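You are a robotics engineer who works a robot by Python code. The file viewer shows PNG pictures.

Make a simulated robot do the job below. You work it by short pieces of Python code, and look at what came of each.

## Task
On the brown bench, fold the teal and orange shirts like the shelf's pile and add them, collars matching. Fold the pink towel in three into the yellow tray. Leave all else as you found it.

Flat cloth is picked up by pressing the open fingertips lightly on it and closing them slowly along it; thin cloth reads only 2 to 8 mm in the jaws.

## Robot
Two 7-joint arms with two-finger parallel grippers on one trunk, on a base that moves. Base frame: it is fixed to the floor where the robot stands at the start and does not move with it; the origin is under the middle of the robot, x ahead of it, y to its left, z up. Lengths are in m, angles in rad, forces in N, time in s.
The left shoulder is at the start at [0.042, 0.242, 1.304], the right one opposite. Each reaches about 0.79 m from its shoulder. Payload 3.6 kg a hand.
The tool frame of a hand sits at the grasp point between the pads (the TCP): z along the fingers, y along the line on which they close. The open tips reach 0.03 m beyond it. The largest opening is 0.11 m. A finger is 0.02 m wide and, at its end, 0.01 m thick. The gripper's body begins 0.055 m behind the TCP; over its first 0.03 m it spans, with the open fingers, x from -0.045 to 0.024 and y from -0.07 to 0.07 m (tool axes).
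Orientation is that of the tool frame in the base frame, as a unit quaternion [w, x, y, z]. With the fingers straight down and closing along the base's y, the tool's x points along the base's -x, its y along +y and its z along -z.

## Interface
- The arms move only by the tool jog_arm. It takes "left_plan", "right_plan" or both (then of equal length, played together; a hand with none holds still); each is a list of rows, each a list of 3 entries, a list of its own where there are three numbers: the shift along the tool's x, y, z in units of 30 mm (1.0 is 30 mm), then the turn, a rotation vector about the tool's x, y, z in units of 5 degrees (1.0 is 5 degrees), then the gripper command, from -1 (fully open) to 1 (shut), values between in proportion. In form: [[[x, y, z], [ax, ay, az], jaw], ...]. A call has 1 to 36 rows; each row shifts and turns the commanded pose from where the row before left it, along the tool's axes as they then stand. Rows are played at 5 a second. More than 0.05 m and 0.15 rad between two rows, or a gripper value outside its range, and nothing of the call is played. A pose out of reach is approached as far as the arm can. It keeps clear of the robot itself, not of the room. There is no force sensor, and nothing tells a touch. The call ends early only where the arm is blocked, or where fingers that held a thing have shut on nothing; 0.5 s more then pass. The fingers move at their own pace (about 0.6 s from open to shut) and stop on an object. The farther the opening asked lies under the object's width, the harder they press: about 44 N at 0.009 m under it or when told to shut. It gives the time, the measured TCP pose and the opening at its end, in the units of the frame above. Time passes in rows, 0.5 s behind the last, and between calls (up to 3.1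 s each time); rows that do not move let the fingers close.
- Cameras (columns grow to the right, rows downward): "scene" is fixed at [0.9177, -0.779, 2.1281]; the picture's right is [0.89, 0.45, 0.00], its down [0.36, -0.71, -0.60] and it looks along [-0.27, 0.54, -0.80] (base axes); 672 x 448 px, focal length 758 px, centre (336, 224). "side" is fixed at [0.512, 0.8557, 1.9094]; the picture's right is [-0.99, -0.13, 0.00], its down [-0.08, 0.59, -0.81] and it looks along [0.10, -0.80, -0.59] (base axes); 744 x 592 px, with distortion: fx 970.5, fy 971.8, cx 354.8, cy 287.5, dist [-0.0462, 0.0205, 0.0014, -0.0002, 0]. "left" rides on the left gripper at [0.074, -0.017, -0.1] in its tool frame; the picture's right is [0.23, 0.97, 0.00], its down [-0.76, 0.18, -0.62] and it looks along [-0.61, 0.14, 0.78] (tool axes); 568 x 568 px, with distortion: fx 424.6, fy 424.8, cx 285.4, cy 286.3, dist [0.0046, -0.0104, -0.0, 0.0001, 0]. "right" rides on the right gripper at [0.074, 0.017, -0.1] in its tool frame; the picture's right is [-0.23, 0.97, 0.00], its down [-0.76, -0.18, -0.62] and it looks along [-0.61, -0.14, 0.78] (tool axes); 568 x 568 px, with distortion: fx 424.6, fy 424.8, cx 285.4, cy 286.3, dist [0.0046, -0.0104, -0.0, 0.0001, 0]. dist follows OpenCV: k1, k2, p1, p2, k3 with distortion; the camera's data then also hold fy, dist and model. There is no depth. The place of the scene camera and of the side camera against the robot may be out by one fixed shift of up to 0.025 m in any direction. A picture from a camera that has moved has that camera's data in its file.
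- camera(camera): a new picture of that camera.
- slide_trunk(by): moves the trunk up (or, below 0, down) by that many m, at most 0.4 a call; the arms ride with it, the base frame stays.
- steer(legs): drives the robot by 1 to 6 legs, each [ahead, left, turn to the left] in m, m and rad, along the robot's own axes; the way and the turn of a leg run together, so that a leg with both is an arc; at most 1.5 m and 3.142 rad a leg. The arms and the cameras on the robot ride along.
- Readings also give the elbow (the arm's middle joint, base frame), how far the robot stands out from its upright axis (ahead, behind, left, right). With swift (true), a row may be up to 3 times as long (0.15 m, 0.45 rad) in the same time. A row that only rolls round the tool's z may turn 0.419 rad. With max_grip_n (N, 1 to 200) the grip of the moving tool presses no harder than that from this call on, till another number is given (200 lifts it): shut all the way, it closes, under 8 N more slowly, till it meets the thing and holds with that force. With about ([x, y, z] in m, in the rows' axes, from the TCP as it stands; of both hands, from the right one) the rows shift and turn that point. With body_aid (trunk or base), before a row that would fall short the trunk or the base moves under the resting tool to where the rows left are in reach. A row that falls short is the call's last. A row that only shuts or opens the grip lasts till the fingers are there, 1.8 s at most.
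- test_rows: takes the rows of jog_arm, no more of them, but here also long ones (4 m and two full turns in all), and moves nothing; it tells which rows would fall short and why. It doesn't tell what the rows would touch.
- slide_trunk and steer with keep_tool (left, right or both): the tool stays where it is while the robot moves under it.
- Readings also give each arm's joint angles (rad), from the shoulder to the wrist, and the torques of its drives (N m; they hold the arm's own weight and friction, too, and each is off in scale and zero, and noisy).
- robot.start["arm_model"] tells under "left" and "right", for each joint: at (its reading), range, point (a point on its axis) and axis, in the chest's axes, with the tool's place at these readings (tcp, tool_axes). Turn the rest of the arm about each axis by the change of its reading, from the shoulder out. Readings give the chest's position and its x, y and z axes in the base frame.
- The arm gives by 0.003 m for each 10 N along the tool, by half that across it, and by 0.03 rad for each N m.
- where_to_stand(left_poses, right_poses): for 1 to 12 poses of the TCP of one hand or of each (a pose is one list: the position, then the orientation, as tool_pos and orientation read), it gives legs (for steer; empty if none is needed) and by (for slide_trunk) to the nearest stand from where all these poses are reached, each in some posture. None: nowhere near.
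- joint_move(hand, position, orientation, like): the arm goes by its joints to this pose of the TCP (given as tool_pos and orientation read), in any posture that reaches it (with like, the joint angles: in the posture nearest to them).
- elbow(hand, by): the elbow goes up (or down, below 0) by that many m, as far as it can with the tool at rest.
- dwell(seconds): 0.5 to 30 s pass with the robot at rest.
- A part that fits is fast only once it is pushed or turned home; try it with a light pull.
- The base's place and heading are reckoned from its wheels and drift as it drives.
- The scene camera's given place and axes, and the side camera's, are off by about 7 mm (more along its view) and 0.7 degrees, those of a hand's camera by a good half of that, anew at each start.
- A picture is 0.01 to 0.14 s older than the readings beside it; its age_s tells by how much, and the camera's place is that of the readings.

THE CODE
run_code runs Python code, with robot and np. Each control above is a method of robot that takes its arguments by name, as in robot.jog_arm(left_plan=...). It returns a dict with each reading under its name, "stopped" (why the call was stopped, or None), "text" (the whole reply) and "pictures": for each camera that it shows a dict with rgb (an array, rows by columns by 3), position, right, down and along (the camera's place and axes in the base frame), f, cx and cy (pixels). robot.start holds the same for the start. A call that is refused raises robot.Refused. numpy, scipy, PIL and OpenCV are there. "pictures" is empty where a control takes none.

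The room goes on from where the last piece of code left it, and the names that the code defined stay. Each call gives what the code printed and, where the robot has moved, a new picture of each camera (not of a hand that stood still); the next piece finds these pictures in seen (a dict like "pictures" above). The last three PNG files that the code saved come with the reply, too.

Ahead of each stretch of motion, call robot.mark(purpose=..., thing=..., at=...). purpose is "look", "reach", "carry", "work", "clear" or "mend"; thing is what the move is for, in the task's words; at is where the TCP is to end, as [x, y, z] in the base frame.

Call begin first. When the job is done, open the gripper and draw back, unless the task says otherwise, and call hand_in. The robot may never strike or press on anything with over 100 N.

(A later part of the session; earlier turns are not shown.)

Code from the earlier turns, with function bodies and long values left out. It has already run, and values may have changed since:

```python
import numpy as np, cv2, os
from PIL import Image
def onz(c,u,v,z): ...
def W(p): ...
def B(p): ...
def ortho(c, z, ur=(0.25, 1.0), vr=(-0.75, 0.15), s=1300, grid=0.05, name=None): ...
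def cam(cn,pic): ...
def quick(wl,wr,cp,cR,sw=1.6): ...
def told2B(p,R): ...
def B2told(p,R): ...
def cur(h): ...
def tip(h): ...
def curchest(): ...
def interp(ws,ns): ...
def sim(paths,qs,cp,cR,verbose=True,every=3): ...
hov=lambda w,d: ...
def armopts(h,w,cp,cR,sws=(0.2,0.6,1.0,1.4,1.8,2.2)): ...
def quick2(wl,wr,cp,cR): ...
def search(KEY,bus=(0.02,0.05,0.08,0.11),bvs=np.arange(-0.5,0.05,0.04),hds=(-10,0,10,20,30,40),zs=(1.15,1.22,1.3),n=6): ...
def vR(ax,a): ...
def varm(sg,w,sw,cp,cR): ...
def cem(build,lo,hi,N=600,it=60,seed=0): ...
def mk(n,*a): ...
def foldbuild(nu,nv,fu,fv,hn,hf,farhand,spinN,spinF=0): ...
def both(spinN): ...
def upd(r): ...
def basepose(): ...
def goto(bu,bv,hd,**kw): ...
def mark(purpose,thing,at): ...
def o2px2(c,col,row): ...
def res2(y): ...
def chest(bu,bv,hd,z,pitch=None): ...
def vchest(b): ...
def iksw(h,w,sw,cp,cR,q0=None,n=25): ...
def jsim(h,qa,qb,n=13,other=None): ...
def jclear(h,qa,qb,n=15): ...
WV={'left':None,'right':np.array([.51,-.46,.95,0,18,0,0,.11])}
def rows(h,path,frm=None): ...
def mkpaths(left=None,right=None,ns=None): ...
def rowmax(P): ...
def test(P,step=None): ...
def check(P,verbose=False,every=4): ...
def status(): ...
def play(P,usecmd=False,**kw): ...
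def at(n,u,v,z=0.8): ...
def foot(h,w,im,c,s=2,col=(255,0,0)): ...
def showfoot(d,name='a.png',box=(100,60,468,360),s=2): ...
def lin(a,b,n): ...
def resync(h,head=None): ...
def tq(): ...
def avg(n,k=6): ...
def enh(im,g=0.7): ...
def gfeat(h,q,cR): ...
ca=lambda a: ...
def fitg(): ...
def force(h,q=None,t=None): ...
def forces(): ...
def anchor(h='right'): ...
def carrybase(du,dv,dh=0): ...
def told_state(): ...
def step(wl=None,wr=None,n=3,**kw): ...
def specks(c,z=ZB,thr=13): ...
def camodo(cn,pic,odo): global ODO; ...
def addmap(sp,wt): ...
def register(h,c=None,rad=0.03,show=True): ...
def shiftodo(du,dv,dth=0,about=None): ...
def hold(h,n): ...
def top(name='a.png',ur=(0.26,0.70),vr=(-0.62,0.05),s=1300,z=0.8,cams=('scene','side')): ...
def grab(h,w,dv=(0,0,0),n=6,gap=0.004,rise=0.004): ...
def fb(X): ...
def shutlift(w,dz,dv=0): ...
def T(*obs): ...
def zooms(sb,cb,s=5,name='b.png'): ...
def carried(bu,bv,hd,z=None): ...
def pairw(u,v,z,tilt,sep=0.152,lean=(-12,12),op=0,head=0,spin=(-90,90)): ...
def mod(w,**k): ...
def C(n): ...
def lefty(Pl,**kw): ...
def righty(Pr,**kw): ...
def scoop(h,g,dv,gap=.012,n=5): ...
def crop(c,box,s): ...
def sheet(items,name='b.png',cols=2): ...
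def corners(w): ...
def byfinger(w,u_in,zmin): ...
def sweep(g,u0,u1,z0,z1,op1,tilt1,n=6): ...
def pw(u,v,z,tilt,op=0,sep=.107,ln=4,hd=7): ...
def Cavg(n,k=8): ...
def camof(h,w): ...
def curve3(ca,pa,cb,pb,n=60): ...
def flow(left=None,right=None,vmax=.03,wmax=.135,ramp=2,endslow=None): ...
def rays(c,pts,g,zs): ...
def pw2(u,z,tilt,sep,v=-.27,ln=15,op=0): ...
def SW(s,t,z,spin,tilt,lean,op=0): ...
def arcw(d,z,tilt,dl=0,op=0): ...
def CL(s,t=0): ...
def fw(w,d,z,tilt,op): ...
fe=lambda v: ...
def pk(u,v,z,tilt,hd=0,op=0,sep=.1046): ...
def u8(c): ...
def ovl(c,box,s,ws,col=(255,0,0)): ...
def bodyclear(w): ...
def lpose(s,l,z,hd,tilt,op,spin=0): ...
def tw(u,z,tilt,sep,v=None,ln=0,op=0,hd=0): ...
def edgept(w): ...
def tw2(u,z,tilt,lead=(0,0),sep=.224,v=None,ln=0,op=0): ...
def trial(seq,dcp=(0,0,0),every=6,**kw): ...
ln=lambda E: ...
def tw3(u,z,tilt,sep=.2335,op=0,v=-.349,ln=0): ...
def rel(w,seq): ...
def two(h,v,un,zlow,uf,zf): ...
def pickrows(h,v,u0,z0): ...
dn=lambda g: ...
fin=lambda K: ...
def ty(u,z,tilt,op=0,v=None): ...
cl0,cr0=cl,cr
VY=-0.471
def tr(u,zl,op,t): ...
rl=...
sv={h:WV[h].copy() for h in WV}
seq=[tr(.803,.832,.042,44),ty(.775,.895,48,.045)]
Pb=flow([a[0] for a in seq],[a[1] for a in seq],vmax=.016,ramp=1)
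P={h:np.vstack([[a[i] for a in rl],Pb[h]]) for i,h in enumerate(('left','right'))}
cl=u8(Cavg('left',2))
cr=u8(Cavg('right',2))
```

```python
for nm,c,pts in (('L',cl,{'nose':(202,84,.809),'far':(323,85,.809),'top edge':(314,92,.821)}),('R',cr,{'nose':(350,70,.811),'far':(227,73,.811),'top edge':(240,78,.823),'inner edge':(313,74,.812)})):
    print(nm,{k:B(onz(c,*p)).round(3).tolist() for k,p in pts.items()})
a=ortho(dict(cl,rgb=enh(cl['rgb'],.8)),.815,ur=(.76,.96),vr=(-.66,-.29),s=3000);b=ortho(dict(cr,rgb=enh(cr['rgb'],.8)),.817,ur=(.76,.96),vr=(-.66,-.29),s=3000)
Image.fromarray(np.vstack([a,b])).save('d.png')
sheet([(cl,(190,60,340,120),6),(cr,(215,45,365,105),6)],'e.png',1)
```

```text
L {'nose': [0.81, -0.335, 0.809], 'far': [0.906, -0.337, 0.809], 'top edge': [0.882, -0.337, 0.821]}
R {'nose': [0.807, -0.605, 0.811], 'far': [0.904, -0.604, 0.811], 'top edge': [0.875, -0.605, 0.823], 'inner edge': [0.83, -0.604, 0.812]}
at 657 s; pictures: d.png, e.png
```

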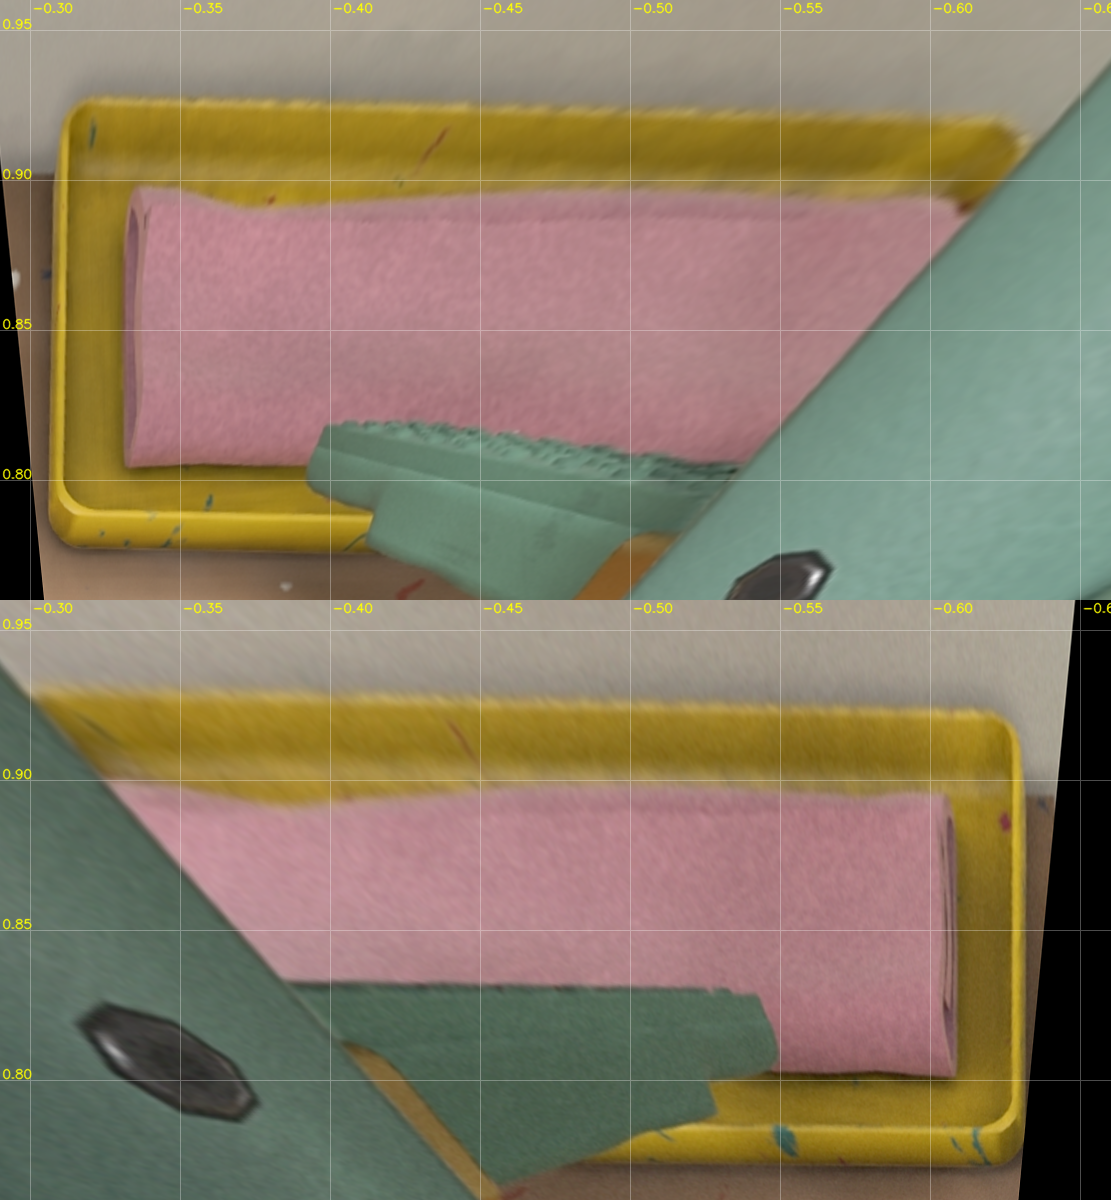

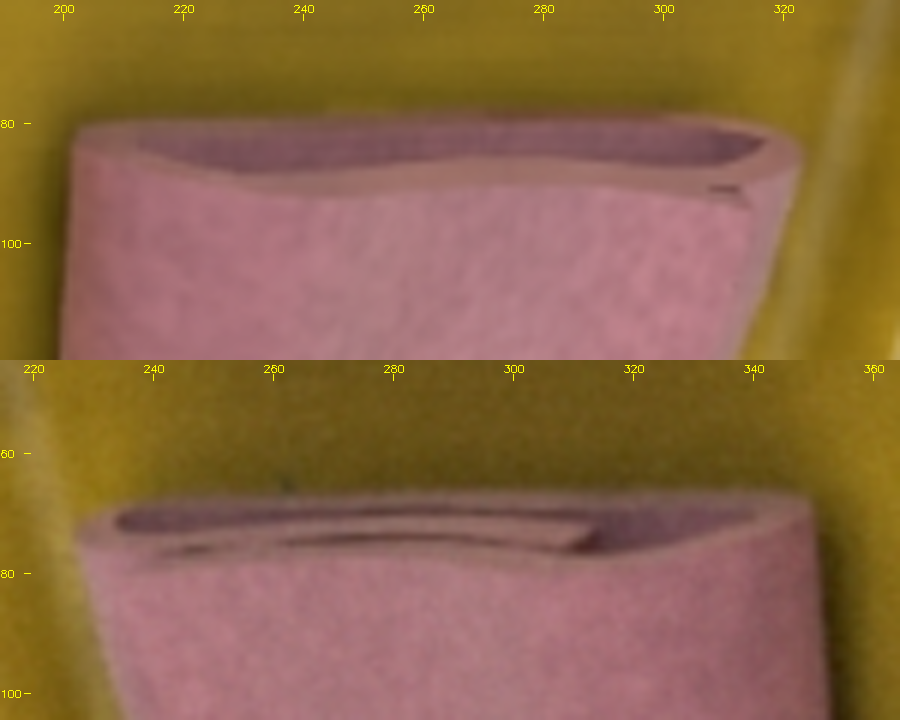

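```python
a=ty(.68,.915,47,.075);b=ty(.575,.965,42,.11)
a[0][1]+=.008;a[1][1]-=.008;b[0][1]+=.03;b[1][1]-=.03
P=flow([a[0],b[0]],[a[1],b[1]],vmax=.03);print(len(P['left']));check(P,True,3)
mark('clear','pink towel',[.575,VY,.965])
r=play(P,usecmd=True)
cs=u8(Cavg('scene',6));cd=u8(Cavg('side',6))
s0=robot.start['pictures']
Image.fromarray(np.vstack([np.hstack([s0['scene']['rgb'],cs['rgb'],np.zeros((448,144,3),'u1')]),np.hstack([s0['side']['rgb'],cd['rgb']])])).save('d.png')
sheet([(cs,(420,50,600,210),4),(cd,(60,320,320,545),3)],'e.png',2)
```

```text
10
0  l q[ 1.5  0.4 -1.6  1.5  0.9 -1.2  0.1] e0.000 el[ 0.44 -0.13  1.11] d0.49 r q[ 1.7  0.4 -1.9  1.4  0.9 -1.1  0.3] e0.000 el[ 0.45 -0.8   1.16] d0.49
3  l q[ 1.4  0.6 -1.6  1.8  0.9 -1.5  0.3] e0.000 el[ 0.42 -0.09  1.11] d0.42 r q[ 1.7  0.5 -2.   1.8  0.9 -1.3  0.5] e0.000 el[ 0.44 -0.84  1.17] d0.42
6  l q[ 1.5  0.7 -1.6  2.1  1.1 -1.7  0.5] e0.000 el[ 0.41 -0.06  1.12] d0.34 r q[ 1.8  0.6 -2.   2.1  1.1 -1.6  0.7] e0.000 el[ 0.43 -0.87  1.19] d0.35
9  l q[ 1.5  0.7 -1.6  2.3  1.2 -1.9  0.6] e0.000 el[ 0.4  -0.04  1.14] d0.30 r q[ 1.9  0.7 -1.9  2.3  1.2 -1.7  0.7] e0.000 el[ 0.41 -0.89  1.21] d0.30
close: {('left', 'shelf'): (0.045, 0), ('right', 'shelf'): (0.043, 0)}
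left tip [ 0.5744 -0.3301  0.9651] err mm [-0.7  1.1  0. ] deg [-0.2 -0.2 -0.2] grip 0.1076 elbow [ 0.4  -0.04  1.14] q [1.53, 0.75, -1.59, 2.32, 1.24, -1.89, 0.61]
right tip [ 0.5758 -0.6106  0.9674] err mm [-0.2  0.4  0.4] deg [-0.  -0.1  0.1] grip 0.1102 elbow [ 0.41 -0.89  1.22] q [1.89, 0.66, -1.96, 2.3, 1.23, -1.66, 0.74]
t 659.6 chest [ 0.134 -0.474  1.188]
at 660 s; pictures: scene, right, left, side, d.png, e.png
```

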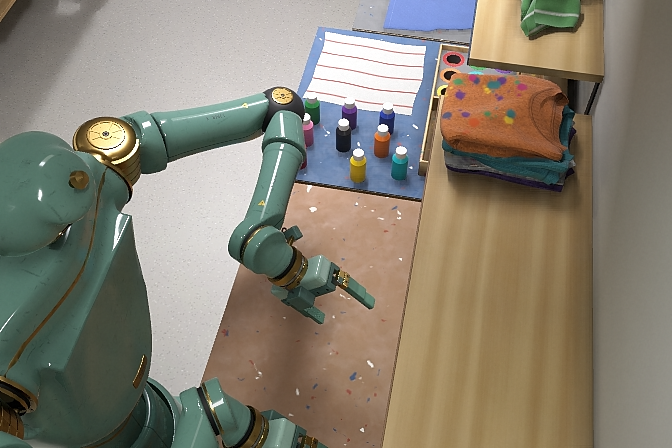

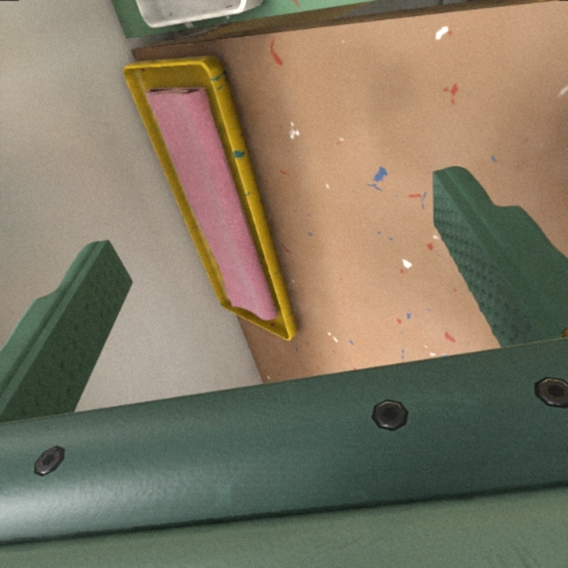

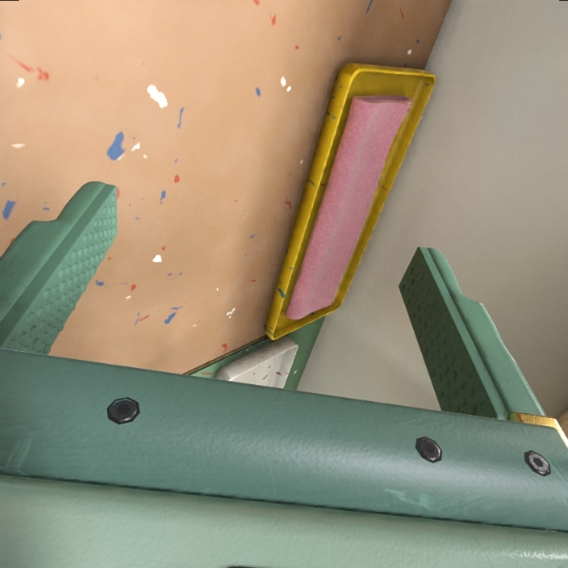

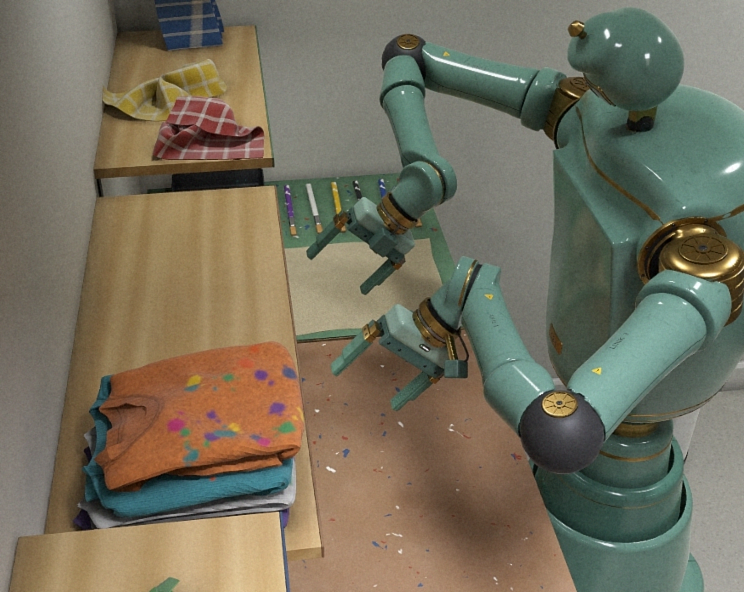

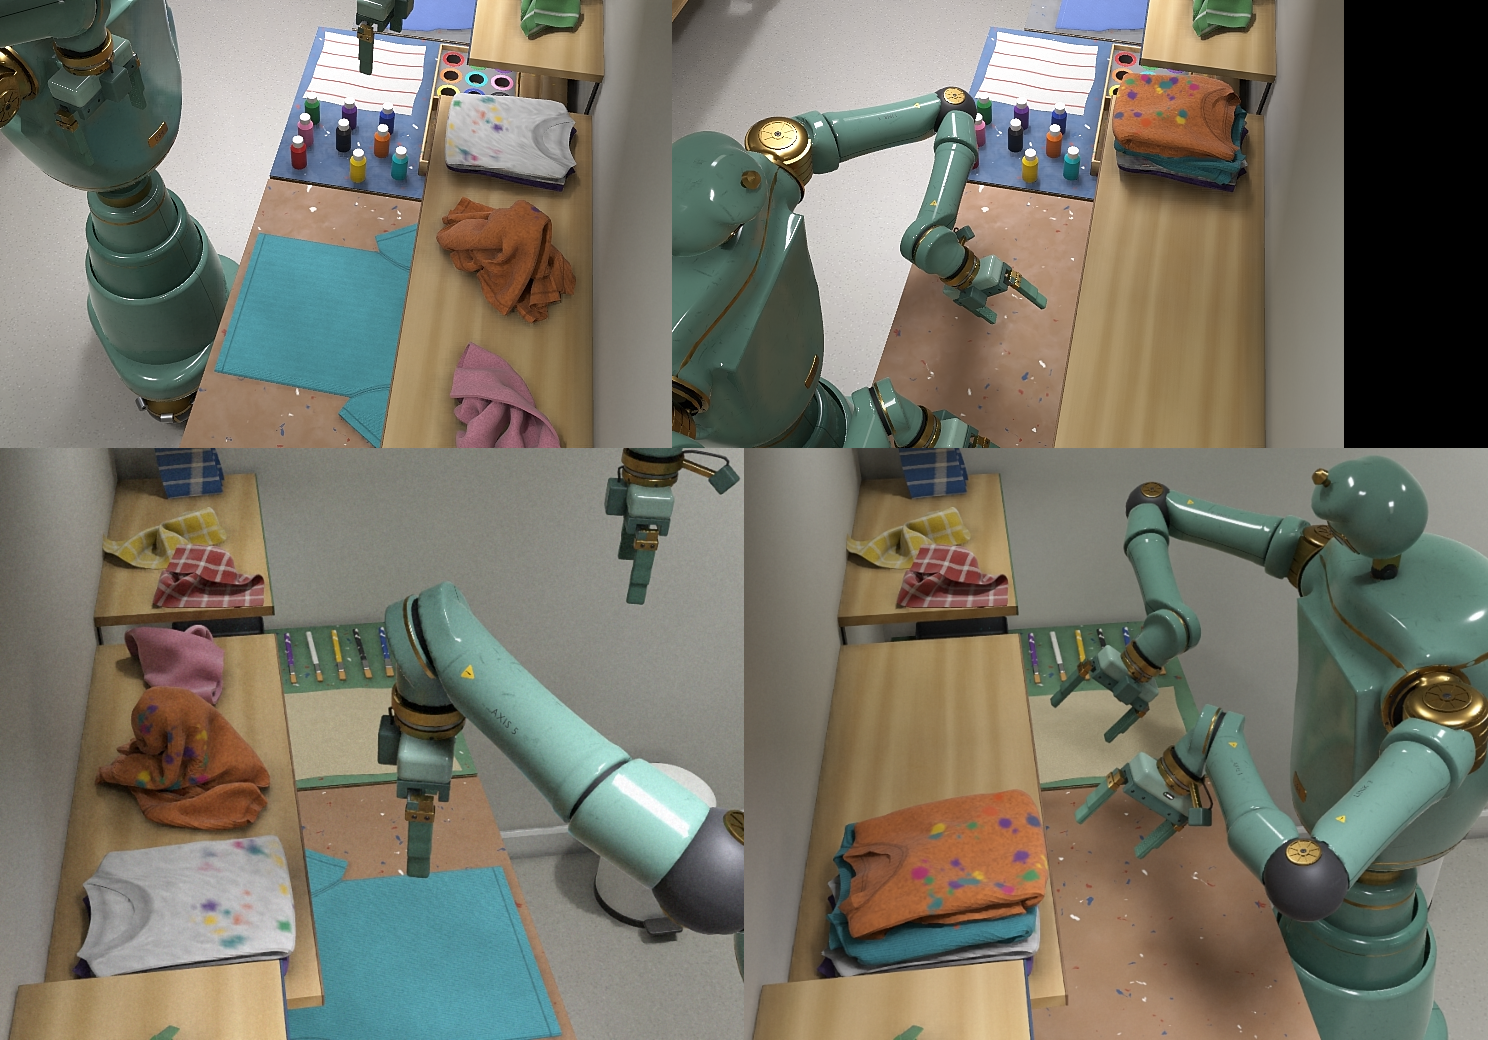

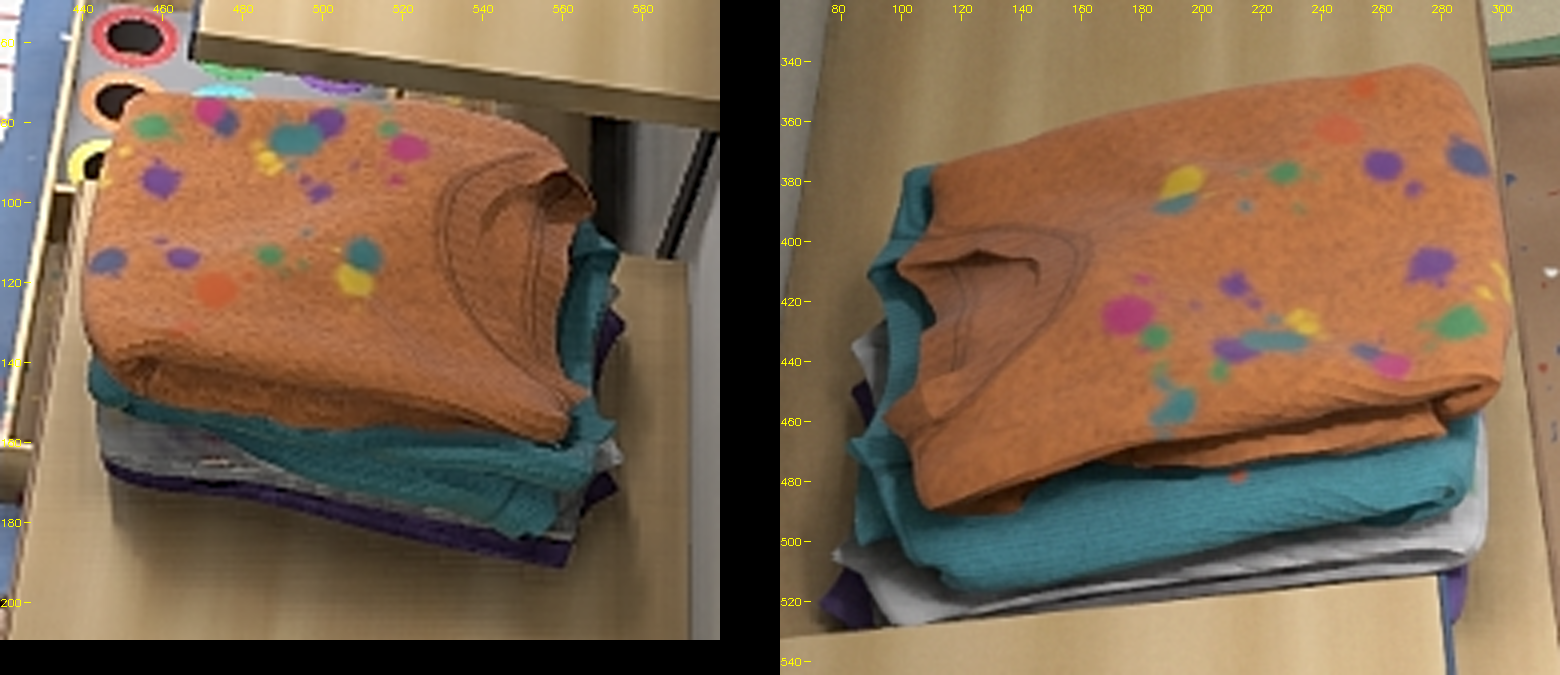

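```python
print('orange far-left',T((cs,556,88),(cd,108,488)),'far-right',T((cs,561,159),(cd,111,374)))
print('orange spots',T((cs,457,81),(cd,286,427)),T((cs,446,114),(cd,289,372)),T((cs,473,122),(cd,246,363)),T((cs,521,86),(cd,176,424)))
a=ortho(cs,1.225,ur=(.66,.95),vr=(-.2,.12),s=2200);b=ortho(cd,1.225,ur=(.66,.95),vr=(-.2,.12),s=2200)
a0=ortho(cam('scene',s0['scene']),1.165,ur=(.66,.95),vr=(-.2,.12),s=2200);b0=ortho(cam('side',s0['side']),1.165,ur=(.66,.95),vr=(-.2,.12),s=2200)
Image.fromarray(np.vstack([np.hstack([a,b]),np.hstack([a0,b0])])).save('d.png')
```

```text
orange far-left (array([0.871, 0.044, 1.206]), [0.0022, 0.0022]) far-right (array([ 0.881, -0.121,  1.206]), [0.0002, 0.0002])
orange spots (array([0.7  , 0.004, 1.227]), [0.0009, 0.0009]) (array([ 0.69 , -0.077,  1.226]), [0.001, 0.001]) (array([ 0.734, -0.092,  1.231]), [0.0007, 0.0007]) (array([ 0.805, -0.001,  1.239]), [0.001, 0.001])
at 660 s; pictures: d.png
```

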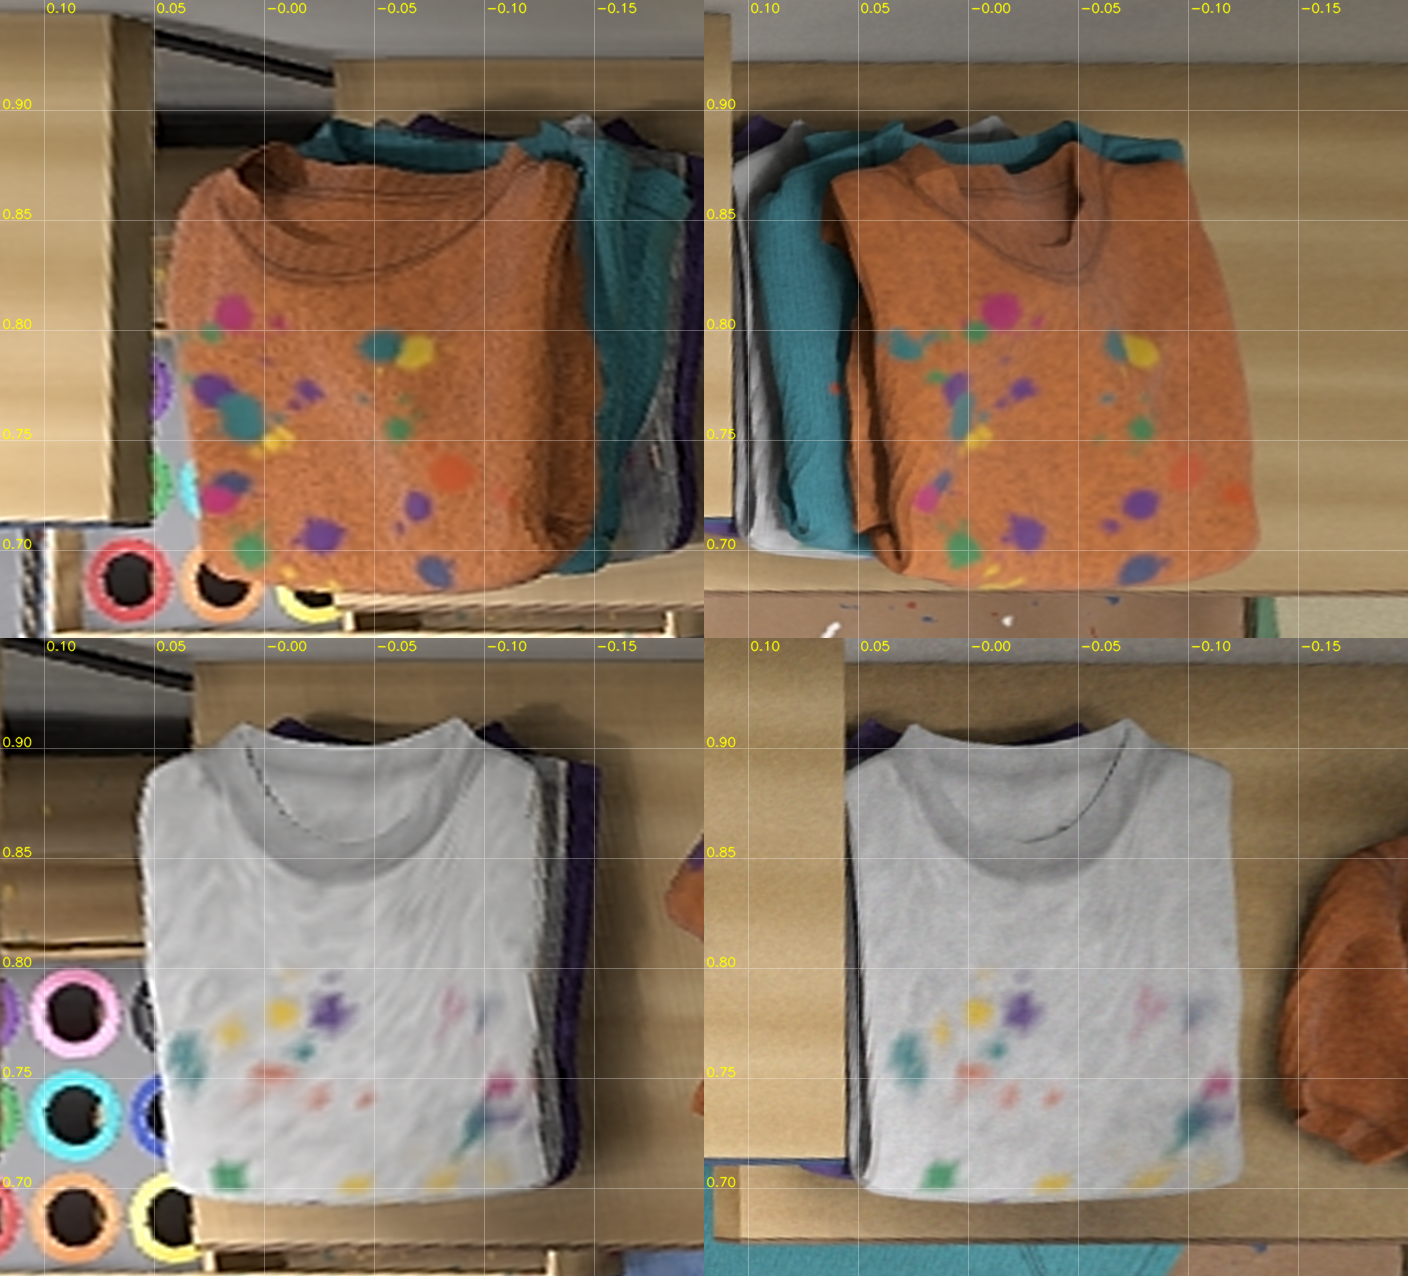

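Request:
hand_in()

```text
Handed in.
```

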